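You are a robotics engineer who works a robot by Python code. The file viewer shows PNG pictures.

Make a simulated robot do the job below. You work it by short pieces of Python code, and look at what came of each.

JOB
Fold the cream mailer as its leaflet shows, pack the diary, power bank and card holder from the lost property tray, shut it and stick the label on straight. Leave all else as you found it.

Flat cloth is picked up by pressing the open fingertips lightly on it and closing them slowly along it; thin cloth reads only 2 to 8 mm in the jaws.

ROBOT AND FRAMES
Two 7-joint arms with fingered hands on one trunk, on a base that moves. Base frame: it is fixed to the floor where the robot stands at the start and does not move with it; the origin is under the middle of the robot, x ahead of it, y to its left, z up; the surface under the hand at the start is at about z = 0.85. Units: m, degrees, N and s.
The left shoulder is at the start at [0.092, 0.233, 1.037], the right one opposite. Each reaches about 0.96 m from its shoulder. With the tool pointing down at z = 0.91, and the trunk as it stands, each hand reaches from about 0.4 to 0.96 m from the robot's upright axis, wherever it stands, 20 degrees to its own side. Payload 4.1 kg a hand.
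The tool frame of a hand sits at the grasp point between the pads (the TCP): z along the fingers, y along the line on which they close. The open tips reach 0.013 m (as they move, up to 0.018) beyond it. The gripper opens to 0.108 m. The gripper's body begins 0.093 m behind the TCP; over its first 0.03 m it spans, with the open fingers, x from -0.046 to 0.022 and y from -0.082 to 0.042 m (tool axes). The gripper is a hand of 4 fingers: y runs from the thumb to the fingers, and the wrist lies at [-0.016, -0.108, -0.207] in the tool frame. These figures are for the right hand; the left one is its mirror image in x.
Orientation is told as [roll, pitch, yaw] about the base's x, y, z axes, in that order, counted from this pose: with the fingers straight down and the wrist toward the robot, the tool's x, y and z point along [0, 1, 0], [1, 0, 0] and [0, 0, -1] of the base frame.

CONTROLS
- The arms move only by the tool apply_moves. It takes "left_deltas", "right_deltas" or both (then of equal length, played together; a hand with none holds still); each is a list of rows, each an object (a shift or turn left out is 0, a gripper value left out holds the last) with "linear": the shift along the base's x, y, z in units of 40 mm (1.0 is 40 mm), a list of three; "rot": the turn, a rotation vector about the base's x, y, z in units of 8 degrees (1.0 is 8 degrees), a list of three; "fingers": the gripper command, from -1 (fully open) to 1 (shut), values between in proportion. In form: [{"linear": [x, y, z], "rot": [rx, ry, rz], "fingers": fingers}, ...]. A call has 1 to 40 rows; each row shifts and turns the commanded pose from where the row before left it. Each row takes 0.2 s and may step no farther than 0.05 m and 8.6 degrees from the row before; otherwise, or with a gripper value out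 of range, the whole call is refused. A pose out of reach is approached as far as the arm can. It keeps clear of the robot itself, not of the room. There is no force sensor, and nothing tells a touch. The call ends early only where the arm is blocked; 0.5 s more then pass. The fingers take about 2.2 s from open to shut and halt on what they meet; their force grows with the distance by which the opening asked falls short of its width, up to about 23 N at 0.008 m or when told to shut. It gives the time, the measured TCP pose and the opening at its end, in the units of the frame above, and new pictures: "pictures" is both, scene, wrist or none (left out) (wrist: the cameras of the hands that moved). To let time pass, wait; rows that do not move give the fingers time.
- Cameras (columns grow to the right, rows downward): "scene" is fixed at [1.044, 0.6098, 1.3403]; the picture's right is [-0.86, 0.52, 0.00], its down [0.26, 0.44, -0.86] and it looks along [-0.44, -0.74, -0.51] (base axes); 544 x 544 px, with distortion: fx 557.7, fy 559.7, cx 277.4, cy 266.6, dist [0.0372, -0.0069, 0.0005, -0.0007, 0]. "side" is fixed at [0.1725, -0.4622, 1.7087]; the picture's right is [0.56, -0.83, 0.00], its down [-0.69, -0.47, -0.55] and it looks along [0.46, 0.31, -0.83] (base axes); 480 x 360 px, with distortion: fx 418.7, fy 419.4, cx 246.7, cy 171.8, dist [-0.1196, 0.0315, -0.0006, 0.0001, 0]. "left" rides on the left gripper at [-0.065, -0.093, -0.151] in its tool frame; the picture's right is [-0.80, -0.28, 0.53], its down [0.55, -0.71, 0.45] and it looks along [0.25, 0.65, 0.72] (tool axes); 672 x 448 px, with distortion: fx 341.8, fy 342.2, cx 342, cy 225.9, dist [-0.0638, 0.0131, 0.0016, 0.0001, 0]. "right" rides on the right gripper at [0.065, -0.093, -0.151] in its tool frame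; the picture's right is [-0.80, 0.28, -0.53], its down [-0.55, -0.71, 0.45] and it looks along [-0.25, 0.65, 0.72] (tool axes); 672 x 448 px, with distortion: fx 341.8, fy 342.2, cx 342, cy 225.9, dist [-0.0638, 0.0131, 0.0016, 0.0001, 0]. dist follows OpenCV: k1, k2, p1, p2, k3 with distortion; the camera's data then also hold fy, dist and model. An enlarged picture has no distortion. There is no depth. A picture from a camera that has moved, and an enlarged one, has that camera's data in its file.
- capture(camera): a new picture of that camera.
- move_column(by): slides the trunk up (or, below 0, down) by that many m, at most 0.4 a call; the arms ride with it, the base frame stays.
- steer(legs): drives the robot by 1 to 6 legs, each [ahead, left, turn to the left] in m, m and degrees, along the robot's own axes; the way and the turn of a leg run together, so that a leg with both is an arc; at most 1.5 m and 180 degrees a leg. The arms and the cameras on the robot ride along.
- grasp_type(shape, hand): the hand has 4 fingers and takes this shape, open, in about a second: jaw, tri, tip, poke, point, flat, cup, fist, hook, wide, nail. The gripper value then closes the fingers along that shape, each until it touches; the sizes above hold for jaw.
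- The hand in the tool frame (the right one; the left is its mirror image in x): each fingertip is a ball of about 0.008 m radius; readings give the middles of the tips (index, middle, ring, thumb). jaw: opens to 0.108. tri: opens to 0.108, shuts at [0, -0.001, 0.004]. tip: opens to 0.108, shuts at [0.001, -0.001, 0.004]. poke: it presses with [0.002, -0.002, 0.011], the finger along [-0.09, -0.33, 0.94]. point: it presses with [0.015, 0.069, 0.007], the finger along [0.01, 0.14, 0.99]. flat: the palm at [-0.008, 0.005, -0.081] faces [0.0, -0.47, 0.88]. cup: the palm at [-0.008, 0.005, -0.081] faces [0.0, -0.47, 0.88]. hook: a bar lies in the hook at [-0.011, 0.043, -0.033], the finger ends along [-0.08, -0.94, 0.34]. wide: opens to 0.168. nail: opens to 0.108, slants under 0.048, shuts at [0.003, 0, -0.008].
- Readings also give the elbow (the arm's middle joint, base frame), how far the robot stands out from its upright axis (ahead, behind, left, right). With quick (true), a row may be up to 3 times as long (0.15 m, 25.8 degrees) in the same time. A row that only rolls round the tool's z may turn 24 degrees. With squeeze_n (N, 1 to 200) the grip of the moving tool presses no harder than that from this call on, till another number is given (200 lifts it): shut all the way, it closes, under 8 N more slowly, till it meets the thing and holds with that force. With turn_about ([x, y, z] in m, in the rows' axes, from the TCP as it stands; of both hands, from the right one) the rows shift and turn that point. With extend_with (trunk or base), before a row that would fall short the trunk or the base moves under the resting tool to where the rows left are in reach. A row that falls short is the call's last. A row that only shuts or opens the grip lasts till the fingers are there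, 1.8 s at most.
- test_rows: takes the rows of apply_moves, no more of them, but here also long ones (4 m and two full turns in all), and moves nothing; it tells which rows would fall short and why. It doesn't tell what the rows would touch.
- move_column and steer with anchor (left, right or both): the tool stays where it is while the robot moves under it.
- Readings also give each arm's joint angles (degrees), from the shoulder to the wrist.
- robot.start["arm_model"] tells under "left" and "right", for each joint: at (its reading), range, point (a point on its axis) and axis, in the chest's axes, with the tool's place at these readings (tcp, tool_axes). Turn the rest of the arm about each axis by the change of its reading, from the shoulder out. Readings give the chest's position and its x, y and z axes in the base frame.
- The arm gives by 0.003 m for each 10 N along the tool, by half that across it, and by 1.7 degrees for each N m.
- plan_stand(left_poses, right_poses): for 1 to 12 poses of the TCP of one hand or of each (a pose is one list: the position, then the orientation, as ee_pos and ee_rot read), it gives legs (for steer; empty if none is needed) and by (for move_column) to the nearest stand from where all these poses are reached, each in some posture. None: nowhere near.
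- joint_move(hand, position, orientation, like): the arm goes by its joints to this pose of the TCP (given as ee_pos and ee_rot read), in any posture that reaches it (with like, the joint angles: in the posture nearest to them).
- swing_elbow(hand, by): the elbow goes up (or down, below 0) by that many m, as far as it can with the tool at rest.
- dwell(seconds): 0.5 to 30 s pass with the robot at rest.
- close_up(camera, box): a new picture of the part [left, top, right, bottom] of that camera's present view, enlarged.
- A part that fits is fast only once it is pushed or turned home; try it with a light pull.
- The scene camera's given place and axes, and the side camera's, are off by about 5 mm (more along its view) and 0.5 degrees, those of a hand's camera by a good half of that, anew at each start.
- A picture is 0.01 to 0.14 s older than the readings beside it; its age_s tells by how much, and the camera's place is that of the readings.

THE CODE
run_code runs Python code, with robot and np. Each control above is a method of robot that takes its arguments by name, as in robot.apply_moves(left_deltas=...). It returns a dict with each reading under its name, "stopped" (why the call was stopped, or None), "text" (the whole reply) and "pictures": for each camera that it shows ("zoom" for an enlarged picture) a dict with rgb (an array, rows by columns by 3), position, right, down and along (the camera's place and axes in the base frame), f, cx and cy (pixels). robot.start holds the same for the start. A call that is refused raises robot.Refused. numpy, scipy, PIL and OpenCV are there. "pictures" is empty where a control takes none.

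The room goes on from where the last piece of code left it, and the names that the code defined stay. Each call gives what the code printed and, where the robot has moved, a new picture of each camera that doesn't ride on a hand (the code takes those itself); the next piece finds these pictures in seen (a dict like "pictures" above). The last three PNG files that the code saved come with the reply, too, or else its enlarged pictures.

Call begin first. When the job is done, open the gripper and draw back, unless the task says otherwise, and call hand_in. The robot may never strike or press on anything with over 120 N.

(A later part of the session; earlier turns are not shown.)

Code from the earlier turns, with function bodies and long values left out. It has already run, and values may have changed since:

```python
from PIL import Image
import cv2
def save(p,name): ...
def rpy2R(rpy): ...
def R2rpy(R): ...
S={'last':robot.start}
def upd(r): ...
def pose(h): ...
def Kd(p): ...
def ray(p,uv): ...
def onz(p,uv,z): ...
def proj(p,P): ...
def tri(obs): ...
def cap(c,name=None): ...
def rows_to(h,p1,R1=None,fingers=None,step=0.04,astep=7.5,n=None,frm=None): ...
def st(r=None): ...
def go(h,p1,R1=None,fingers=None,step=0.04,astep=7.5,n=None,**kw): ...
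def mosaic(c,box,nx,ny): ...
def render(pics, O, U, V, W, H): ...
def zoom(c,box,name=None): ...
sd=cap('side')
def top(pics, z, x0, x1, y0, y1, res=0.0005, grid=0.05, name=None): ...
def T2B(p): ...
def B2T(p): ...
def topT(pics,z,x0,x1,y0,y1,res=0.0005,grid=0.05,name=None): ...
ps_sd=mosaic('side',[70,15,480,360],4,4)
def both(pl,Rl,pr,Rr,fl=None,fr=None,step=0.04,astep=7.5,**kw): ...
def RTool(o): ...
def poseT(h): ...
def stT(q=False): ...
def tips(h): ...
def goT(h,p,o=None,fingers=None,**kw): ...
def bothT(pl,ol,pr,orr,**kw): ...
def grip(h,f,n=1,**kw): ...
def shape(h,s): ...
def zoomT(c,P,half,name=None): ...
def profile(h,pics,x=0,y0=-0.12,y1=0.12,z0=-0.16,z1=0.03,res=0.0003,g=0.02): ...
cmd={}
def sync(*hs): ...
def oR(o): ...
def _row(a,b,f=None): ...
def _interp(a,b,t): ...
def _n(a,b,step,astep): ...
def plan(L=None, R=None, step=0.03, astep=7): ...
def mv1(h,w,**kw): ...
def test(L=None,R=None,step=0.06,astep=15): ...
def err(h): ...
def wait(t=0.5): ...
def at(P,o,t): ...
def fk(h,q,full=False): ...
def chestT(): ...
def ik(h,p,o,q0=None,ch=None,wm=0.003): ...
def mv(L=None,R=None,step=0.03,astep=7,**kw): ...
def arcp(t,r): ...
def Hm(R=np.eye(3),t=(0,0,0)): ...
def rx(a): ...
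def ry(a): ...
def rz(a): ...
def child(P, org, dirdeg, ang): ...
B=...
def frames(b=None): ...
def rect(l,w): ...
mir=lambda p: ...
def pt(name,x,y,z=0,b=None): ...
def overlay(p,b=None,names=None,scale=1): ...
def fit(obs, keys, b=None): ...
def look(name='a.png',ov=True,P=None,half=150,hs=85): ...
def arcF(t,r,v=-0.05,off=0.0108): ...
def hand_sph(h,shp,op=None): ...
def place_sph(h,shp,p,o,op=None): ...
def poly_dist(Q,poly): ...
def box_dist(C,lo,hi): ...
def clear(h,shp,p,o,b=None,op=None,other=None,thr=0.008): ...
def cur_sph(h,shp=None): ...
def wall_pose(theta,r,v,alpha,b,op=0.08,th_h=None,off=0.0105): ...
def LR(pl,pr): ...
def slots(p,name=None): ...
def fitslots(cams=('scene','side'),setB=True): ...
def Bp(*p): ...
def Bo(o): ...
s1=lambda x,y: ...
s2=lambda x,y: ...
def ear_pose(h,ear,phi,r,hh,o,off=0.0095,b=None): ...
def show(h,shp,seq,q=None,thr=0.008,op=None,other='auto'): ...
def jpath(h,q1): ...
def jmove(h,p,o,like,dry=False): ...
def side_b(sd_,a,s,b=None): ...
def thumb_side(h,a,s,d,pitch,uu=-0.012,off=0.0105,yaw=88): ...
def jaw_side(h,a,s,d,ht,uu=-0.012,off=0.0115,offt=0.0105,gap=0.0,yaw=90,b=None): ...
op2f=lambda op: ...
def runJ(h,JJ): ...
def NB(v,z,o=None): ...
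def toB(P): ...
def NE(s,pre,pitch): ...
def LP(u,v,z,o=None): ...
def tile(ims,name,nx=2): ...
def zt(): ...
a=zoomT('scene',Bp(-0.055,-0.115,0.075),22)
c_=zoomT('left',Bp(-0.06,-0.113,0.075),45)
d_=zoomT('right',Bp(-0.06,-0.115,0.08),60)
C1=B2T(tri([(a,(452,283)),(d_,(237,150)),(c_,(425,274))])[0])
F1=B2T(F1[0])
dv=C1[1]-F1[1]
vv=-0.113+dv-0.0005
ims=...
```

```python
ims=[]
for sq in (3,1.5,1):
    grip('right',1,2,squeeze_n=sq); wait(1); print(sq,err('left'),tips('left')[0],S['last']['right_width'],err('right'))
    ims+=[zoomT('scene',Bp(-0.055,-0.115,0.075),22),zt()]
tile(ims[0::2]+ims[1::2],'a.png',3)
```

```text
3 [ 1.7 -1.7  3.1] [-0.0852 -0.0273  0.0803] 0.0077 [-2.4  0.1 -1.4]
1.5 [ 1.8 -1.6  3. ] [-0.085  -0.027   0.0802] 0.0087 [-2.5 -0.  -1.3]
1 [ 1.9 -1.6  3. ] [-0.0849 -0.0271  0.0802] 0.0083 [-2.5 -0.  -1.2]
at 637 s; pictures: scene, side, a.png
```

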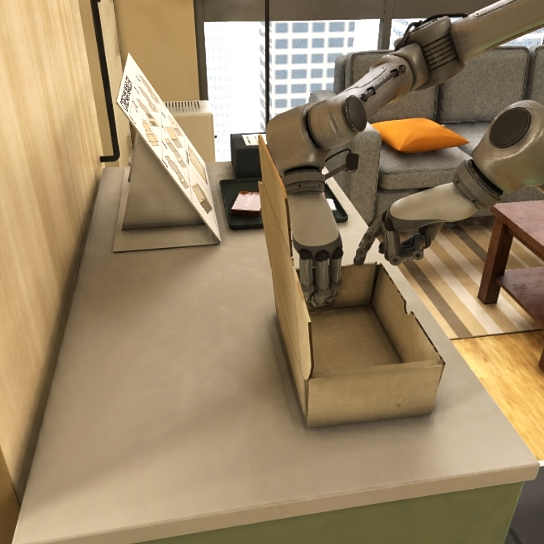

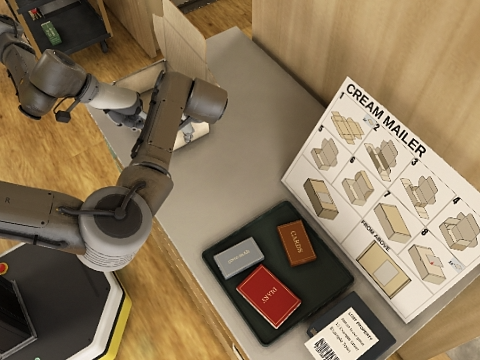

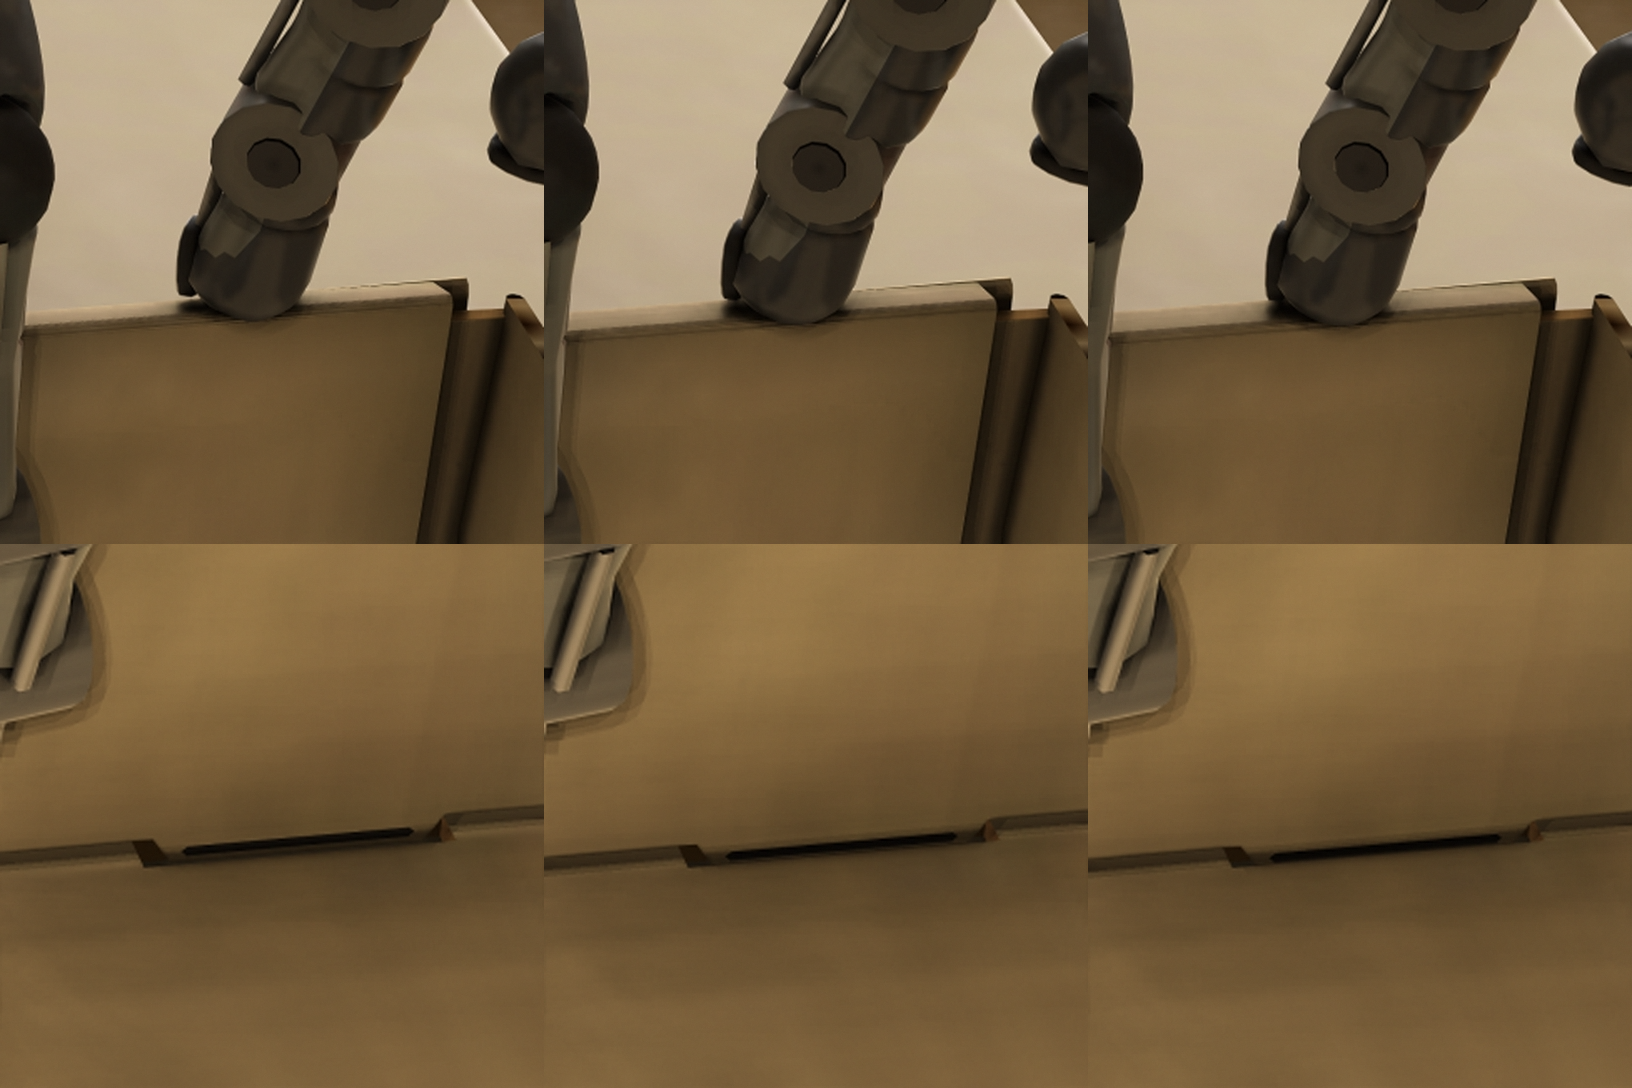

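```python
mv(L=[LP(-0.048,vv+0.001,0.071)],step=0.002); wait(1.5); print(err('left'),tips('left')[0])
ims=[zoomT('scene',Bp(-0.055,-0.115,0.075),22),zt()]
grip('right',op2f(0.03),2,squeeze_n=200); wait(1); print(err('left'),tips('left')[0]); ims+=[zoomT('scene',Bp(-0.055,-0.115,0.075),22),zt()]
mv(L=[LP(-0.048,vv,0.095)],step=0.003); wait(1); ims+=[zoomT('scene',Bp(-0.055,-0.115,0.075),22),zt()]
tile(ims[0::2]+ims[1::2],'a.png',3)
```

```text
[ 1.1 -1.6  7.8] [-0.0869 -0.0248  0.0826]
[ 1.4 -1.5  8.1] [-0.0859 -0.0251  0.0825]
at 646 s; pictures: scene, side, a.png
```

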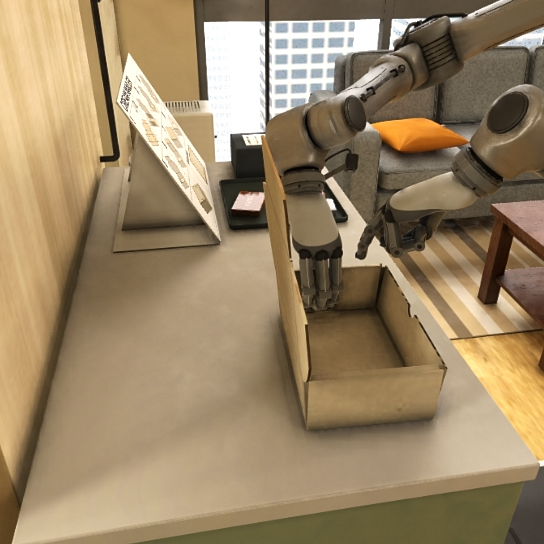

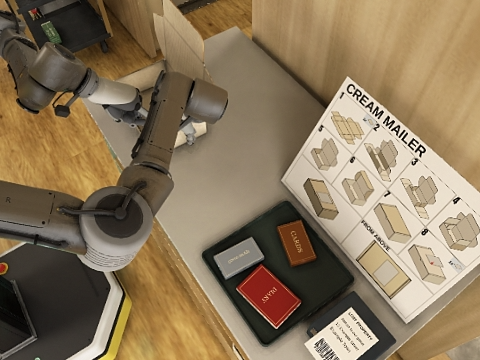

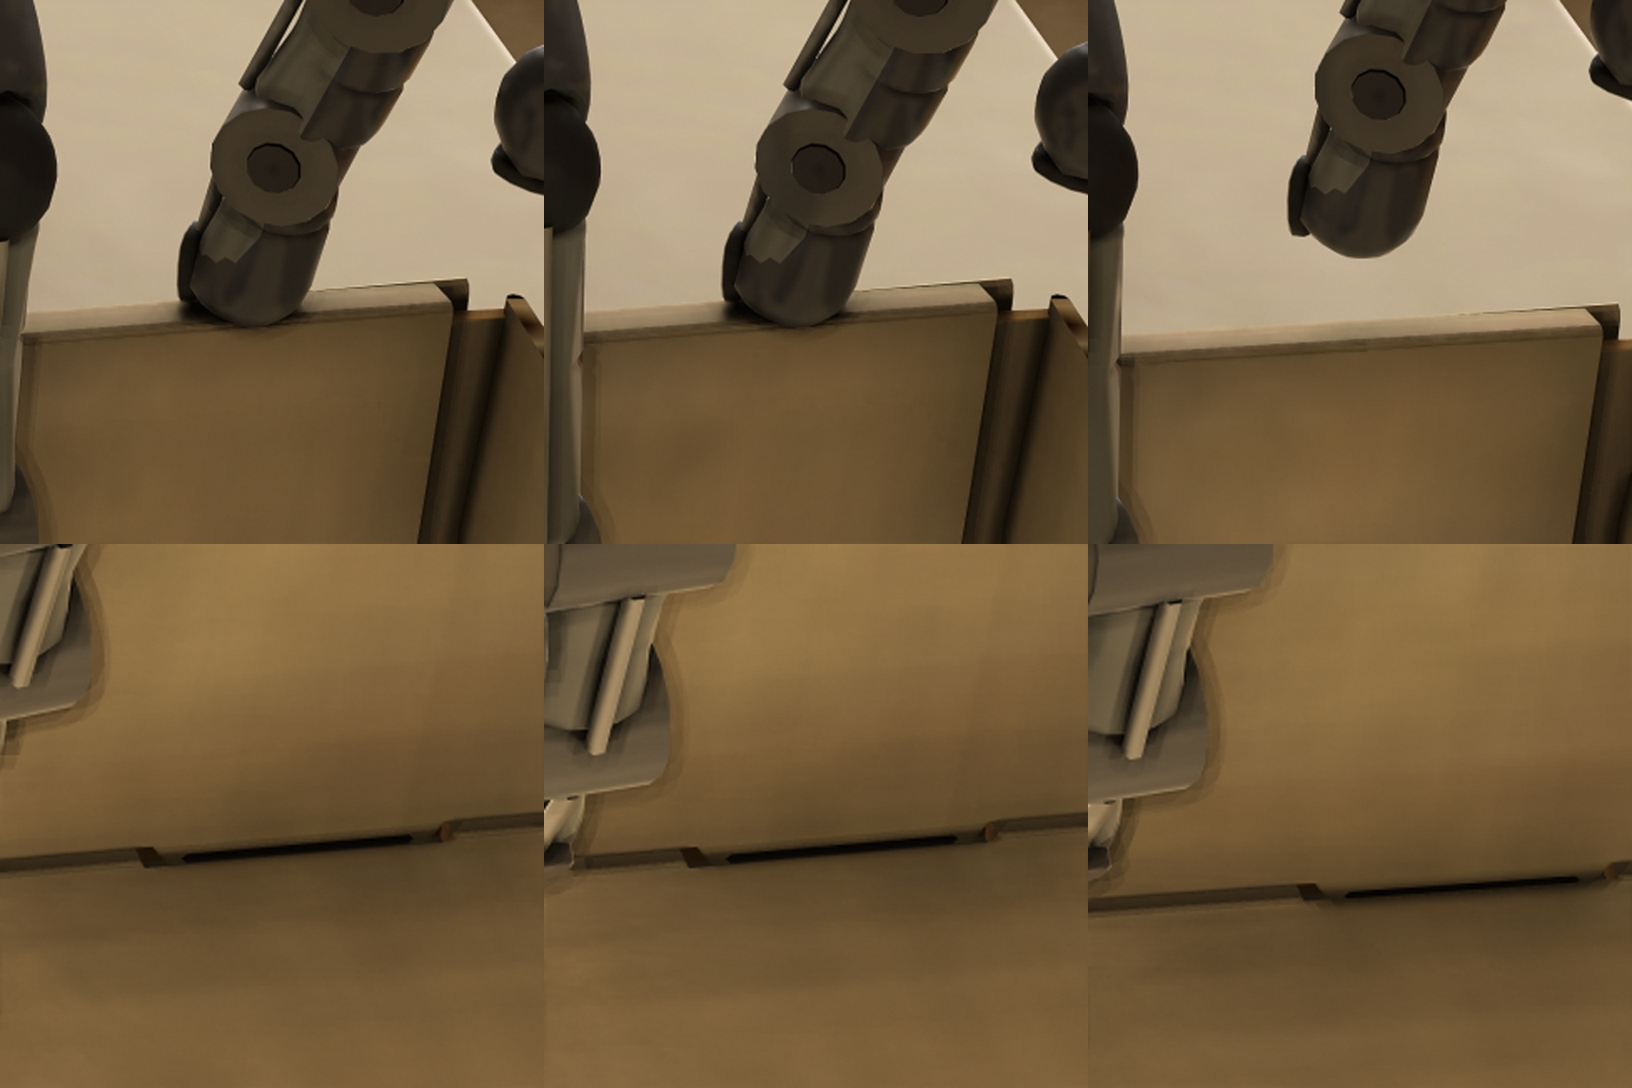

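```python
p,R=cmd['right']; mv(R=[(p+[-0.008,0.002,0.09],R)],step=0.008); mv(R=[([-0.1,-0.3,0.2],[0,0,50])],L=[([-0.15,0.25,0.2],[0,0,-25])]); wait()
a=zoomT('scene',Bp(0,0,0.04),105); d_=zoomT('side',Bp(0,0,0.04),52)
tile([overlay(a,scale=1.6),overlay(d_,scale=1.8)],'a.png',2)
```

```text
at 652 s; pictures: scene, side, a.png
```

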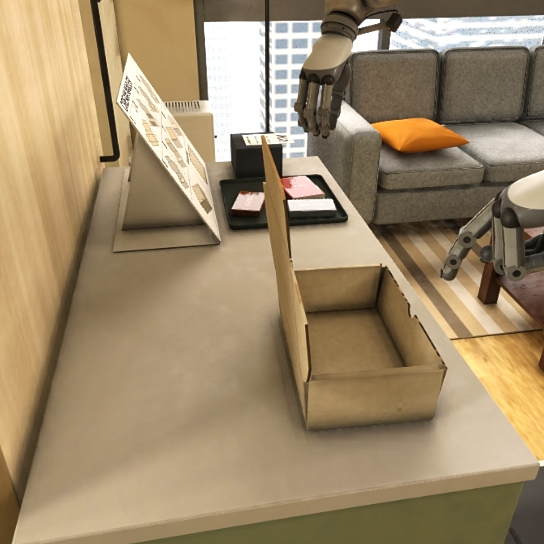

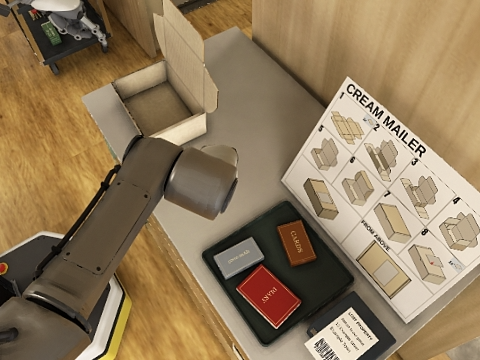

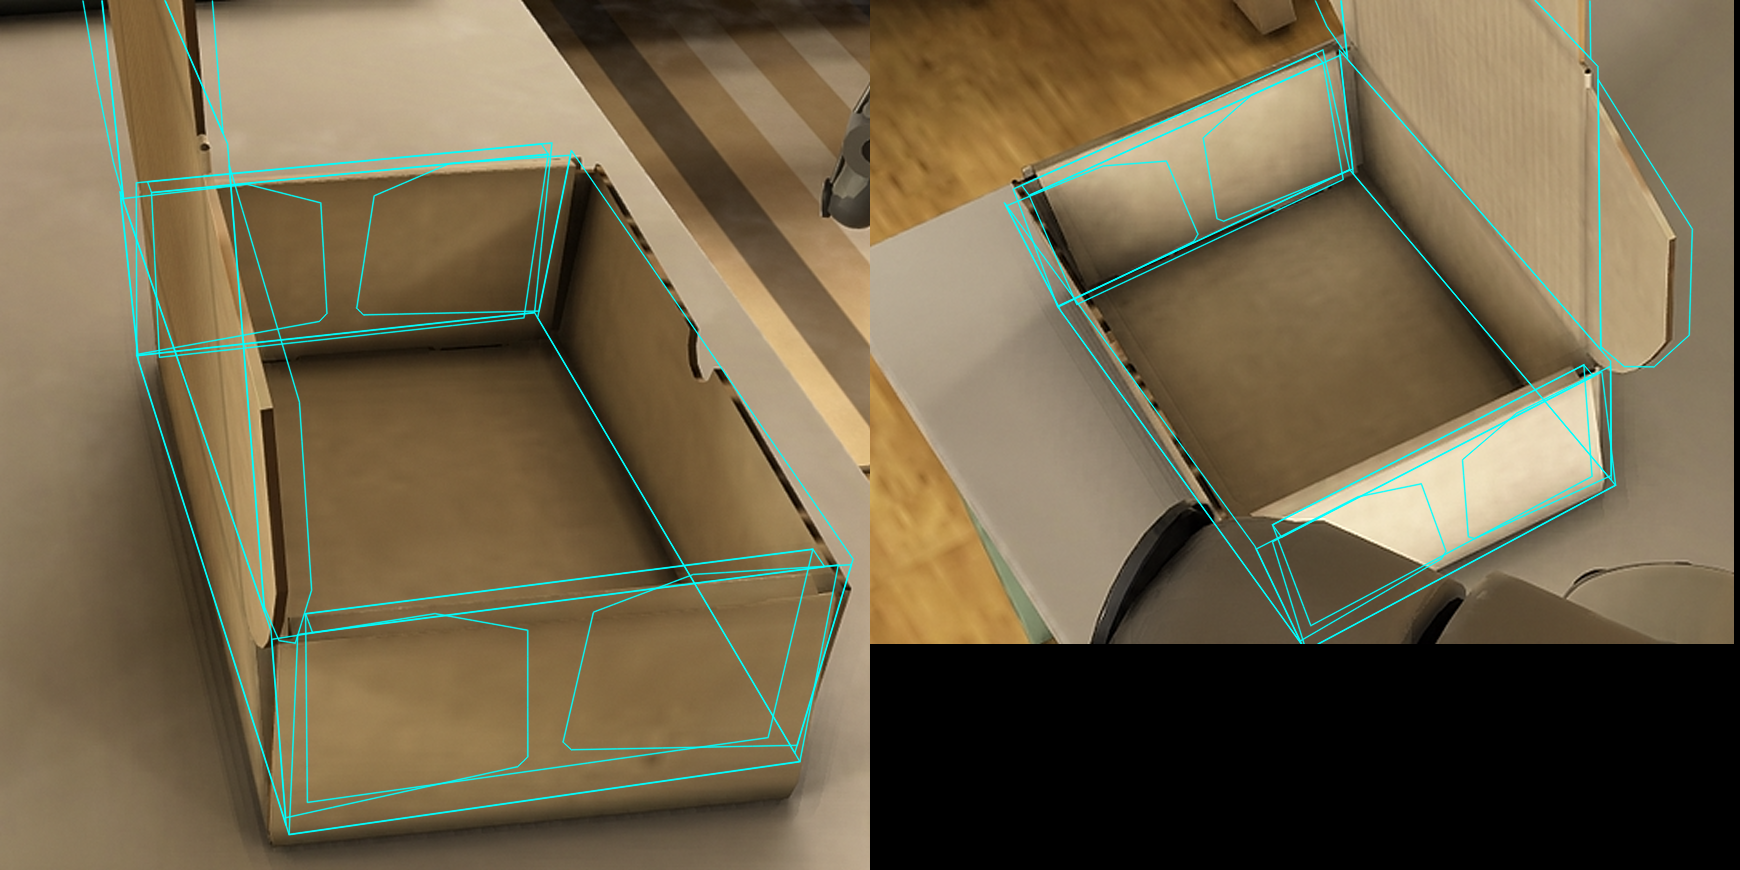

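```python
A=lambda x,y:(x/1.6,y/1.6); D=lambda x,y:((x-870)/1.8,y/1.8)
obs=[(a,A(273,845),'base',0.076,0.120),(a,A(790,796),'base',-0.076,0.120),(a,A(849,586),'F',0.072,-0.1145),(a,A(598,166),'F',0.072,0.1145),(d_,D(1606,483),'base',0.076,-0.120),(d_,D(1016,183),'F',0.072,-0.1145),(d_,D(1598,378),'R1',0.0735,0.076),(a,A(205,140),'lid',0.146,0.107),(d_,D(1588,68),'lid',0.146,-0.107),(d_,D(1590,352),'lid',0.0,-0.107)]
r_=fit(obs,['u','v','yaw','z','F','Bk','lid']); 
E=B2T(tri([(a,A(819,573)),(d_,D(1035,177))])[0]); B.update({k:float(v) for k,v in r_.items() if k!='z'}); print(E,toB(E))
```

```text
{'u': -0.0342, 'v': 0.0924, 'yaw': -2.5341, 'z': 0.002, 'F': 83.9975, 'Bk': 85.0586, 'lid': 0.2843} res [-4.4  1.1  0.7 -2.5 -1.1 -1.7 -2.3 -2.6 -0.   3.7 -5.   0.5 -4.8 -2.6 -0.7  3.9 -2.1  0.9 -0.2 -0.3]
[-0.1032  0.2068  0.0754] [-0.074   0.1112  0.0734]
at 652 s; pictures: none, as the robot has not moved
```

```python
tl=np.array(S['last']['left_fingertips'][0]); print(tl); ol=Bo([0,5,-10])
mv(R=[([-0.1,-0.38,0.2],[0,0,40])])
mv(L=[LP(0,0.112,0.13),LP(0,0.112,0.090)],step=0.015); wait(); print(toB(tips('left')[0]))
def ztl(): return zoomT('side',Bp(0.04,0.111,0.002),9)
a=zoomT('scene',Bp(0,0.112,0.08),30); d_=zoomT('side',Bp(0,0.112,0.08),14)
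tile([a,d_,ztl()],'a.png',3)
```

```text
[-0.0149  0.0673 -0.0004]
[0.0003 0.1133 0.0884]
at 656 s; pictures: scene, side, a.png
```

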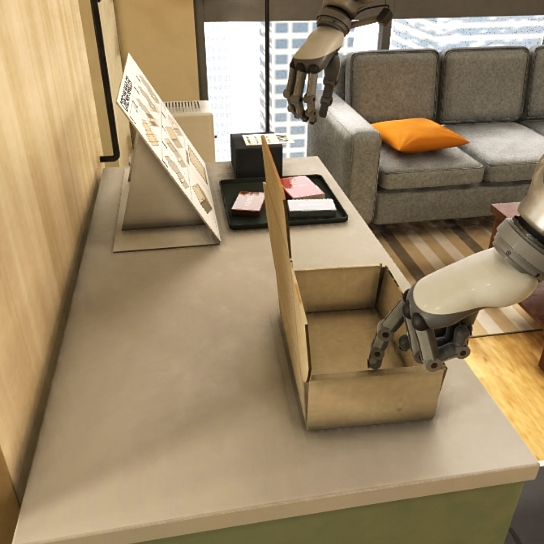

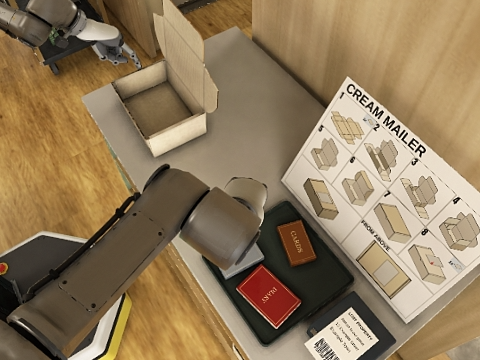

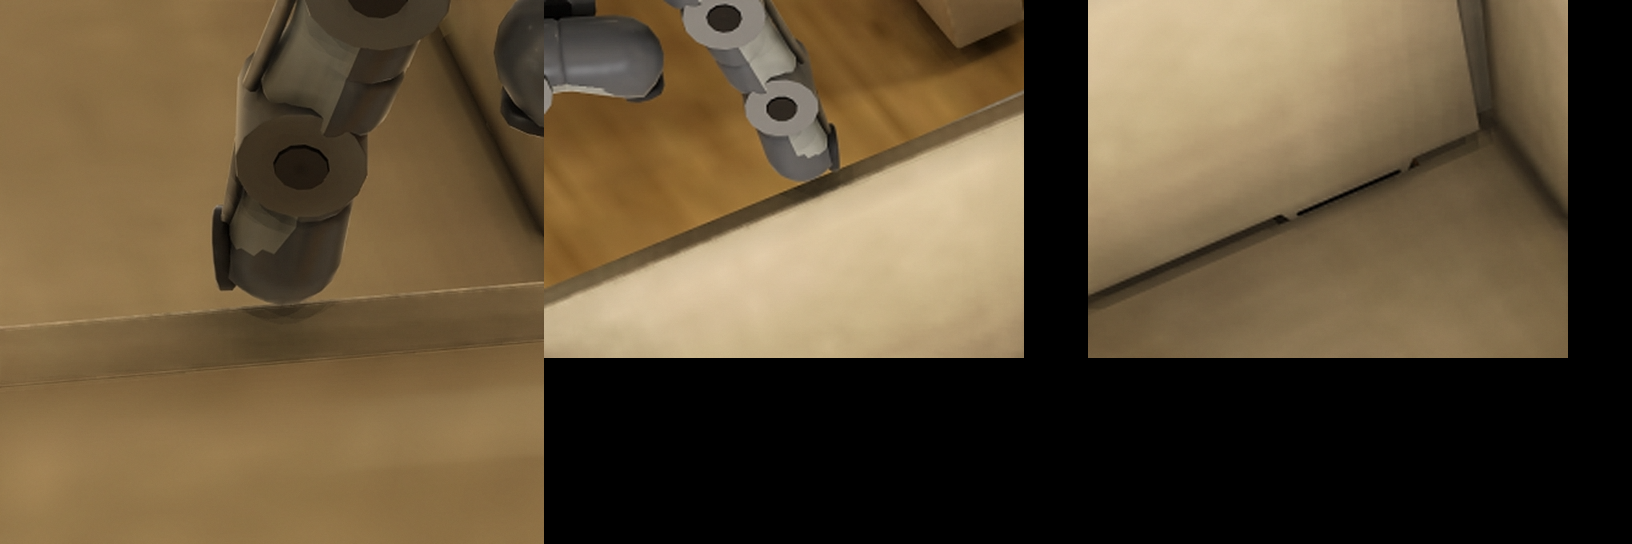

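```python
F1=B2T(tri([(a,(284,247)),(d_,(254,148))])[0]); print(toB(F1))
vv=0.112+(0.1115-toB(F1)[1]); print(vv)
ims=[]
for z in (0.084,0.078,0.073):
    mv(L=[LP(0,vv,z)],step=0.002); wait(); print(z,err('left'),toB(tips('left')[0]))
ims+=[zoomT('side',Bp(0,0.112,0.08),14),ztl()]
wait(1)
mv(L=[LP(0,vv,0.10)],step=0.003); wait(); ims+=[zoomT('side',Bp(0,0.112,0.08),14),ztl()]
tile(ims,'a.png',2)
```

```text
[0.0019 0.1146 0.0866]
0.1088591215039768
0.084 [ 0.  -0.4 -1.7] [0.     0.1084 0.0824]
0.078 [-0.7  1.2  2.6] [-0.0005  0.1097  0.0809]
0.073 [-0.  -0.4  5.4] [0.002  0.1089 0.0803]
at 665 s; pictures: scene, side, a.png
```

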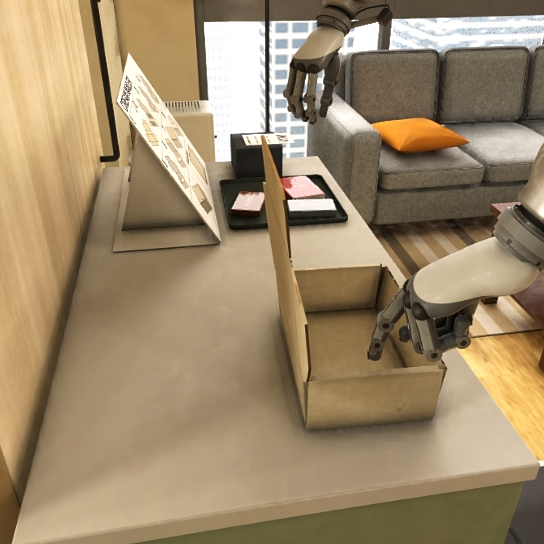

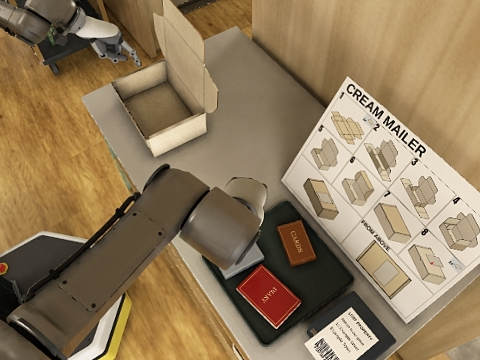

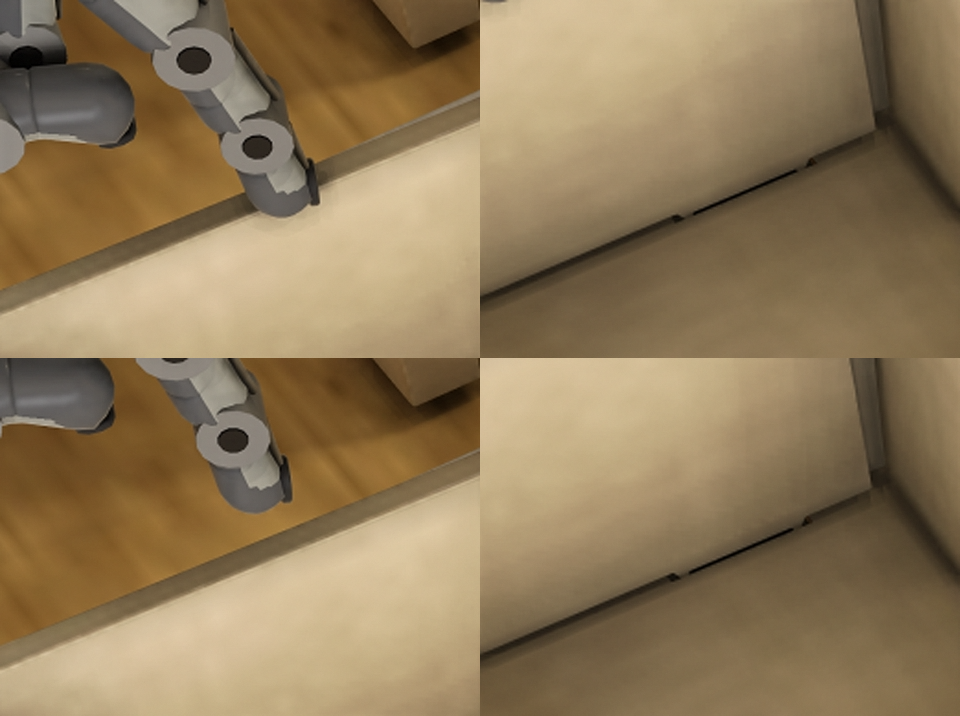

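```python
mv(L=[([-0.15,0.3,0.2],[0,0,-25])],R=[([-0.06,-0.60,0.24],[0,0,0])]); stT(1)
a=zoomT('scene',[-0.04,-0.43,0.01],66); d_=zoomT('side',[-0.04,-0.43,0.01],68); c_=cap('right')
Image.fromarray(cv2.resize(a['rgb'],None,fx=2,fy=2,interpolation=cv2.INTER_CUBIC)).save('a.png'); Image.fromarray(cv2.resize(d_['rgb'],None,fx=2.5,fy=2.5,interpolation=cv2.INTER_CUBIC)).save('b.png'); Image.fromarray(cv2.resize(c_['rgb'],None,fx=2,fy=2,interpolation=cv2.INTER_CUBIC)).save('c.png')
```

```text
left [-0.1484  0.2997  0.1975] [  0.2   0.1 -24.7] w 0.1037 point ('q', [30.7, 60.5, -44.6, 141.9, 36.8, -77.5, 52.1], 'el', array([-0.4 ,  0.65,  0.33]))
right [-0.0607 -0.5998  0.2374] [ 0.2  0.4 -0.4] w 0.028 jaw ('q', [32.2, 91.3, -41.1, 80.6, 97.1, -43.6, -2.7], 'el', array([-0.49, -0.5 ,  0.5 ]))
at 667 s; pictures: scene, side, a.png, b.png, c.png
```

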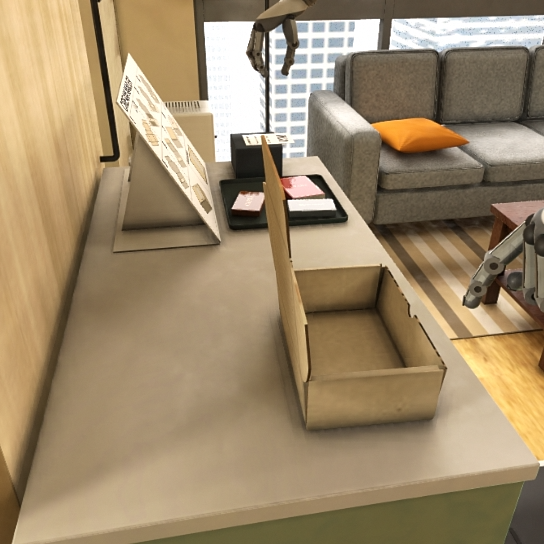

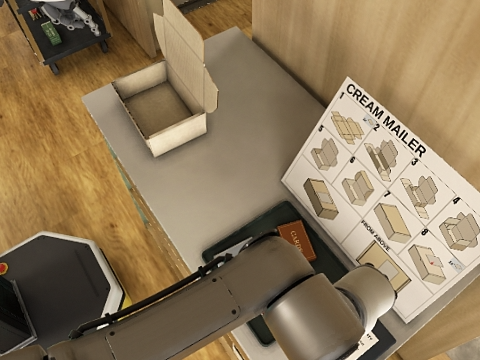

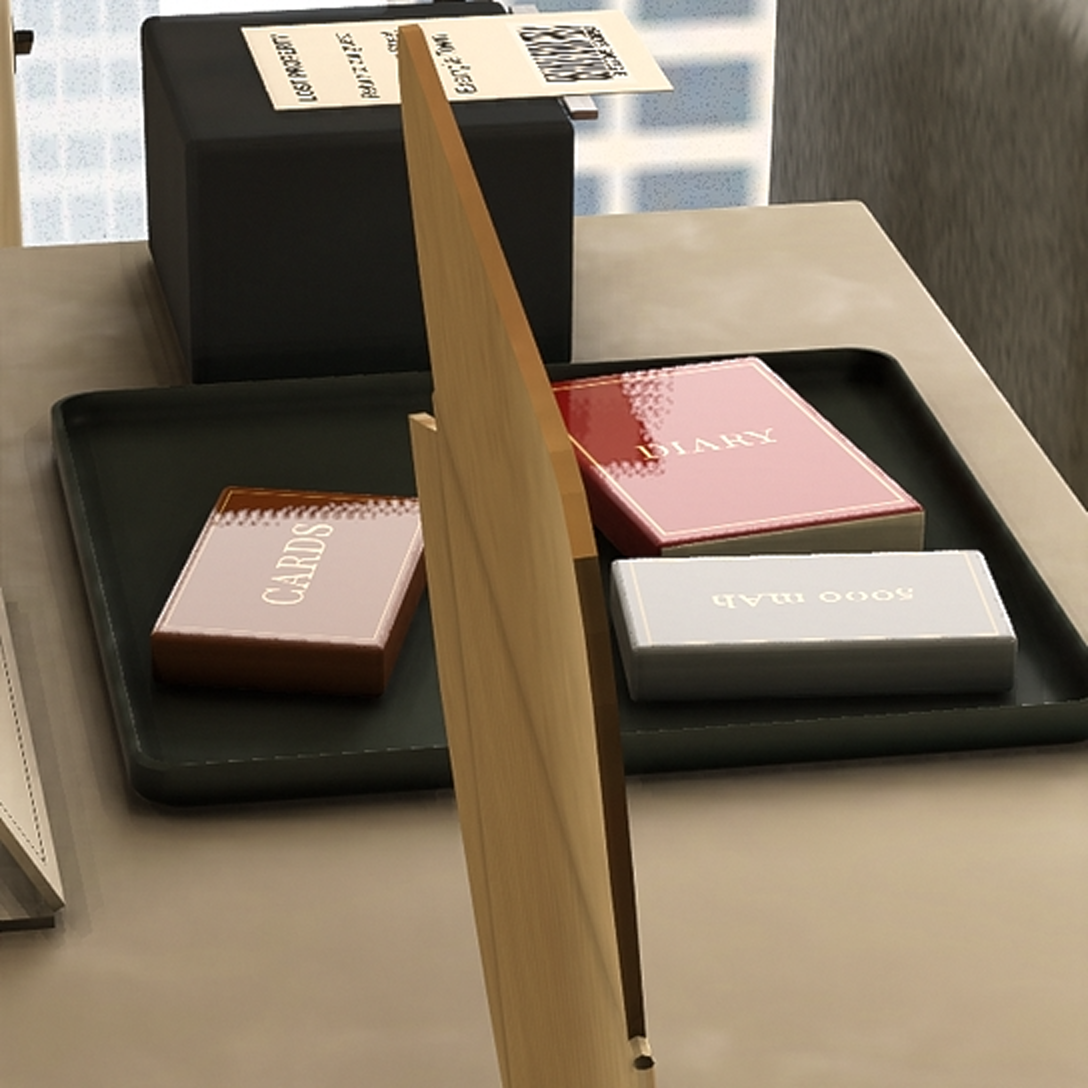

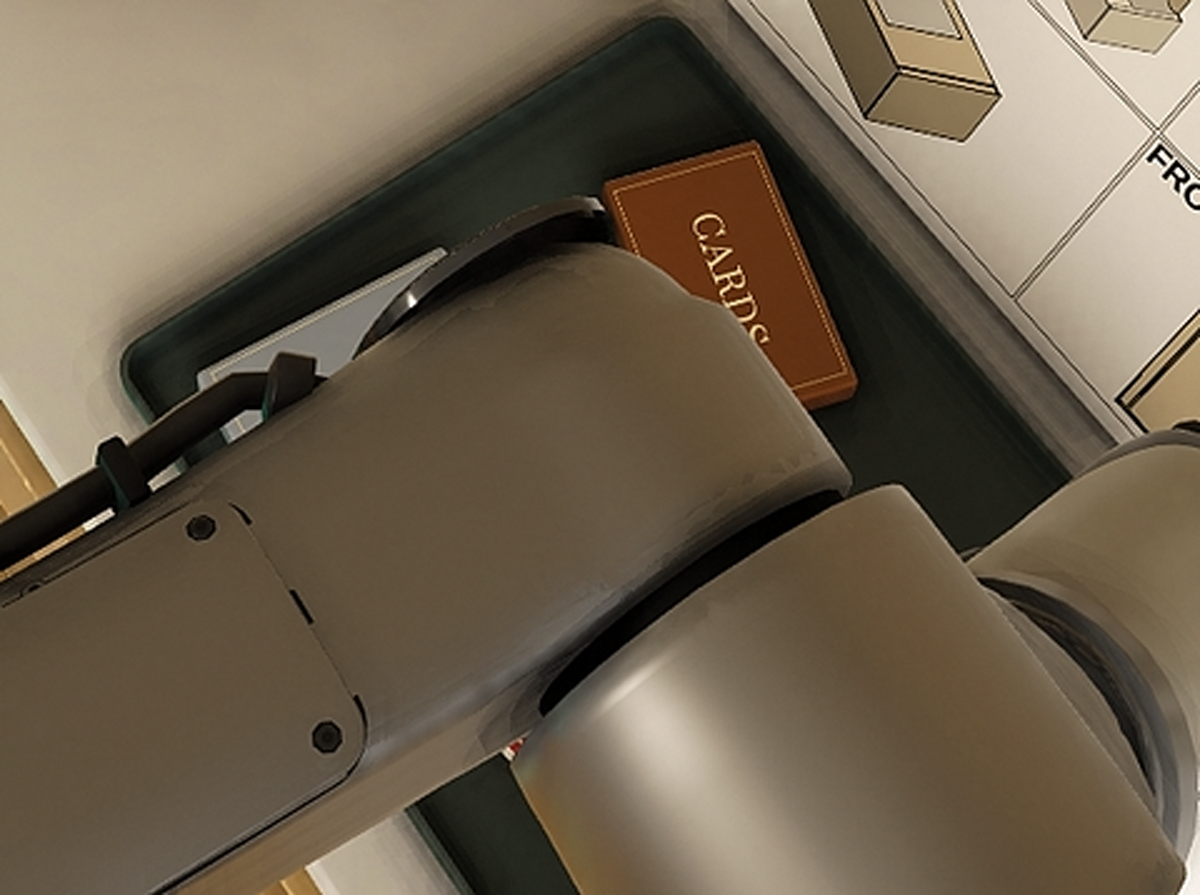

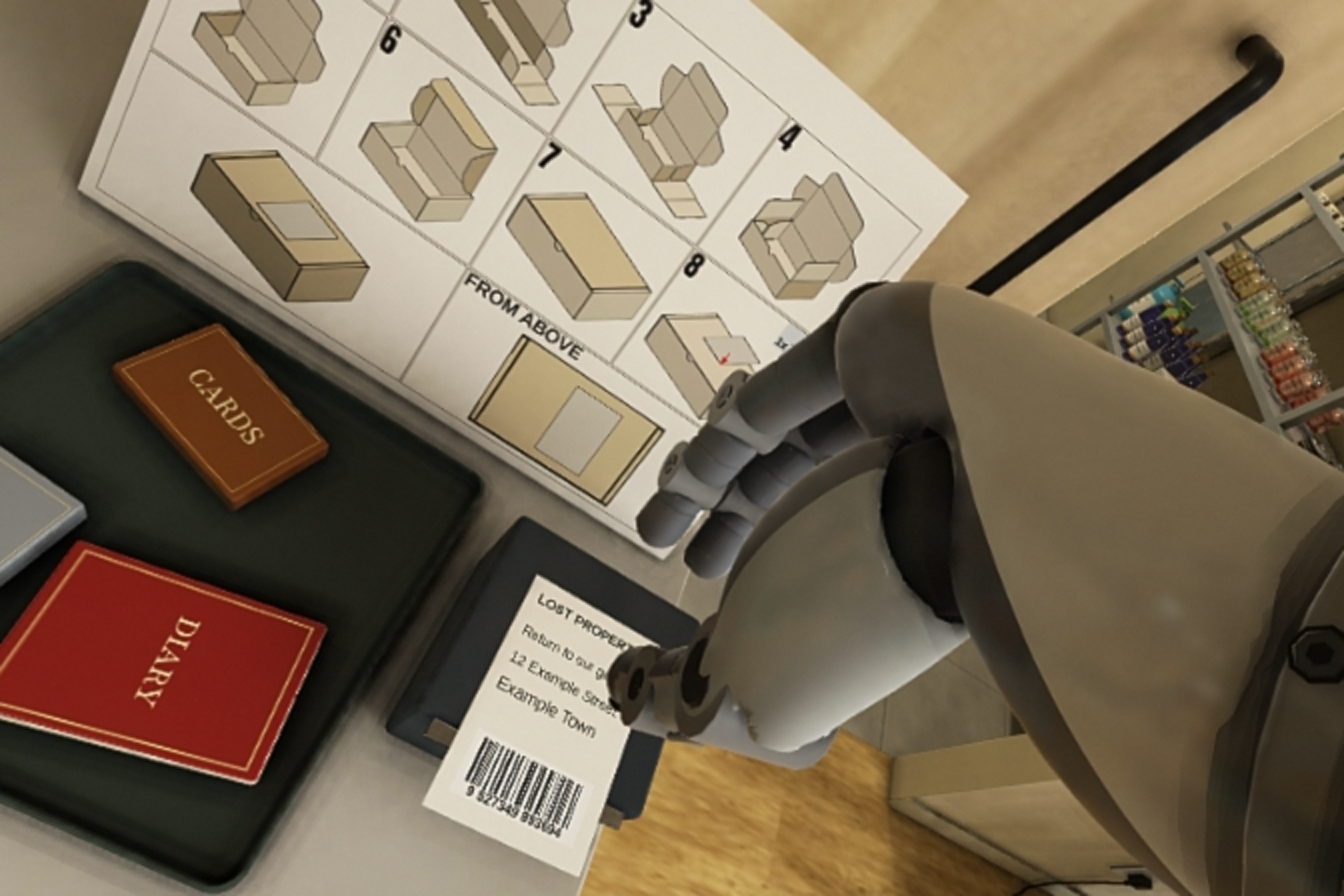

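```python
H=lambda x,y:(x/2,y/2)
def mapray(px,py): # earlier side top view
    P=T2B([0.45-py*0.0007,0.4-px*0.0007,0.003]); return (sd,tuple(proj(sd,P)[0]))
def T3(obs): X,e=tri(obs); return B2T(X).round(4),e
print('cards',T3([(a,H(152,636)),(c_,H(217,324)),mapray(1103,534)]),T3([(a,H(386,649)),(c_,H(113,366)),mapray(1077,610)]),T3([(a,H(226,487)),(c_,H(327,445)),mapray(1231,574)]))
print('diary',T3([(a,H(661,548)),(c_,H(79,541)),mapray(1150,728)]),T3([(a,H(922,512)),mapray(1169,834)]),T3([(a,H(757,357)),(c_,H(258,785)),mapray(1331,806)]))
print('bank',T3([(a,H(633,645)),mapray(1058,700)]),T3([(a,H(1016,636)),mapray(1045,836)]),T3([(a,H(981,550)),mapray(1127,843)]),T3([(a,H(612,561)),(c_,H(82,502)),mapray(1139,707)]))
print('label',T3([(a,H(274,110)),(c_,H(538,574)),mapray(1412,593)]),T3([(a,H(674,90)),(c_,H(422,803)),mapray(1412,770)]),T3([(a,H(618,10)),(c_,H(578,877))]),T3([(a,H(241,27)),mapray(1530,593)]))
print('heights',[ (lambda o,v,P:(o+v*np.linalg.norm((T2B(P)-o)[:2])/np.linalg.norm(v[:2]))[2]-0.85)(*ray(a,H(*uv)),P) for uv,P in(((383,695),[0.014,-0.36,0]),((386,649),[0.014,-0.36,0]),((633,698),[-0.045,-0.345,0]),((633,645),[-0.045,-0.345,0]))])
topT(ps_sd,0.018,-0.18,0.10,-0.56,-0.28,0.0003,name='a.png');
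```

```text
cards (array([ 0.0678, -0.3776,  0.0153]), [0.0012, 0.0042, 0.0033]) (array([ 0.014 , -0.3601,  0.0161]), [0.0008, 0.0037, 0.0043]) (array([ 0.0391, -0.466 ,  0.0163]), [0.0006, 0.0043, 0.004])
diary (array([-0.0659, -0.41  ,  0.0153]), [0.0001, 0.0033, 0.0033]) (array([-0.1367, -0.4214,  0.0151]), [0.0009, 0.0009]) (array([-0.1197, -0.5352,  0.016 ]), [0.0007, 0.0038, 0.0034])
bank (array([-0.045 , -0.3463,  0.0189]), [0.0006, 0.0006]) (array([-0.1384, -0.3368,  0.0178]), [0.0009, 0.0009]) (array([-0.1439, -0.3926,  0.0163]), [0.0017, 0.0017]) (array([-0.0513, -0.401 ,  0.0167]), [0.0001, 0.0028, 0.0027])
label (array([ 0.007 , -0.595 ,  0.0744]), [0.001, 0.0029, 0.0021]) (array([-0.1071, -0.5945,  0.0745]), [0.0003, 0.0027, 0.0026]) (array([-0.1082, -0.6718,  0.0733]), [0.0022, 0.0022]) (array([ 0.0081, -0.6697,  0.076 ]), [0.0004, 0.0004])
heights [np.float64(0.00392624371728878), np.float64(0.016293349524807432), np.float64(0.005114775561725793), np.float64(0.01931914677020452)]
at 667 s; pictures: a.png
```

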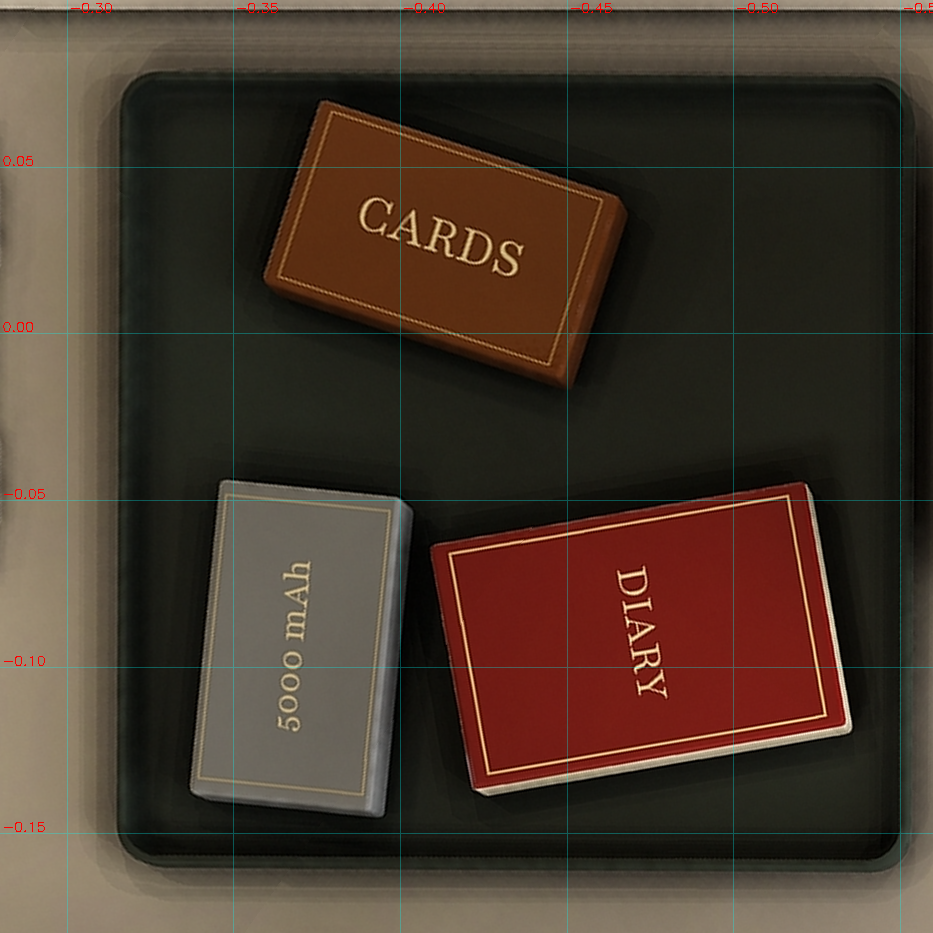

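```python
IT={'diary':dict(c=np.array([-0.093,-0.4725]),yaw=9,w=0.072,l=0.115,h=0.012),'cards':dict(c=np.array([0.0265,-0.413]),yaw=-18,w=0.057,l=0.093,h=0.013),'bank':dict(c=np.array([-0.0945,-0.369]),yaw=84.5,w=0.055,l=0.094,h=0.014)}
def ovitem(p,it,z,scale=1):
    im=np.ascontiguousarray(cv2.resize(p['rgb'],None,fx=scale,fy=scale,interpolation=cv2.INTER_CUBIC))
    Q=np.array([[sx*it['w']/2,sy*it['l']/2,0] for sx,sy in((1,1),(1,-1),(-1,-1),(-1,1))])@rz(it['yaw']).T+np.r_[it['c'],z]
    uv=(proj(p,T2B(Q))+0.5)*scale-0.5;cv2.polylines(im,[uv.round().astype(np.int32)],True,(0,255,255),1,cv2.LINE_AA)
    for h in('left','right'):
        for t in (proj(p,T2B(tips(h)))+0.5)*scale:
            if np.abs(t).max()<5000: cv2.circle(im,(int(t[0]),int(t[1])),3,(0,255,0),-1)
    return im
it=IT['diary']; grip('right',op2f(0.088),2,squeeze_n=12)
o=[0,0,it['yaw']]
mv(R=[(np.r_[it['c'],0.20],o),(np.r_[it['c'],0.04],o)]); wait(); print(S['last']['right_width'],tips('right'))
tile([ovitem(cap('right'),it,0.0155,1.4),ovitem(zoomT('scene',np.r_[it['c'],0.02],35),it,0.0155,1.4)],'a.png',2)
```

```text
0.0885 [[-0.0466 -0.4559  0.0373]
 [-0.0433 -0.473   0.0361]
 [-0.0401 -0.4915  0.0405]
 [-0.1461 -0.4863  0.0385]]
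at 672 s; pictures: scene, side, a.png
```

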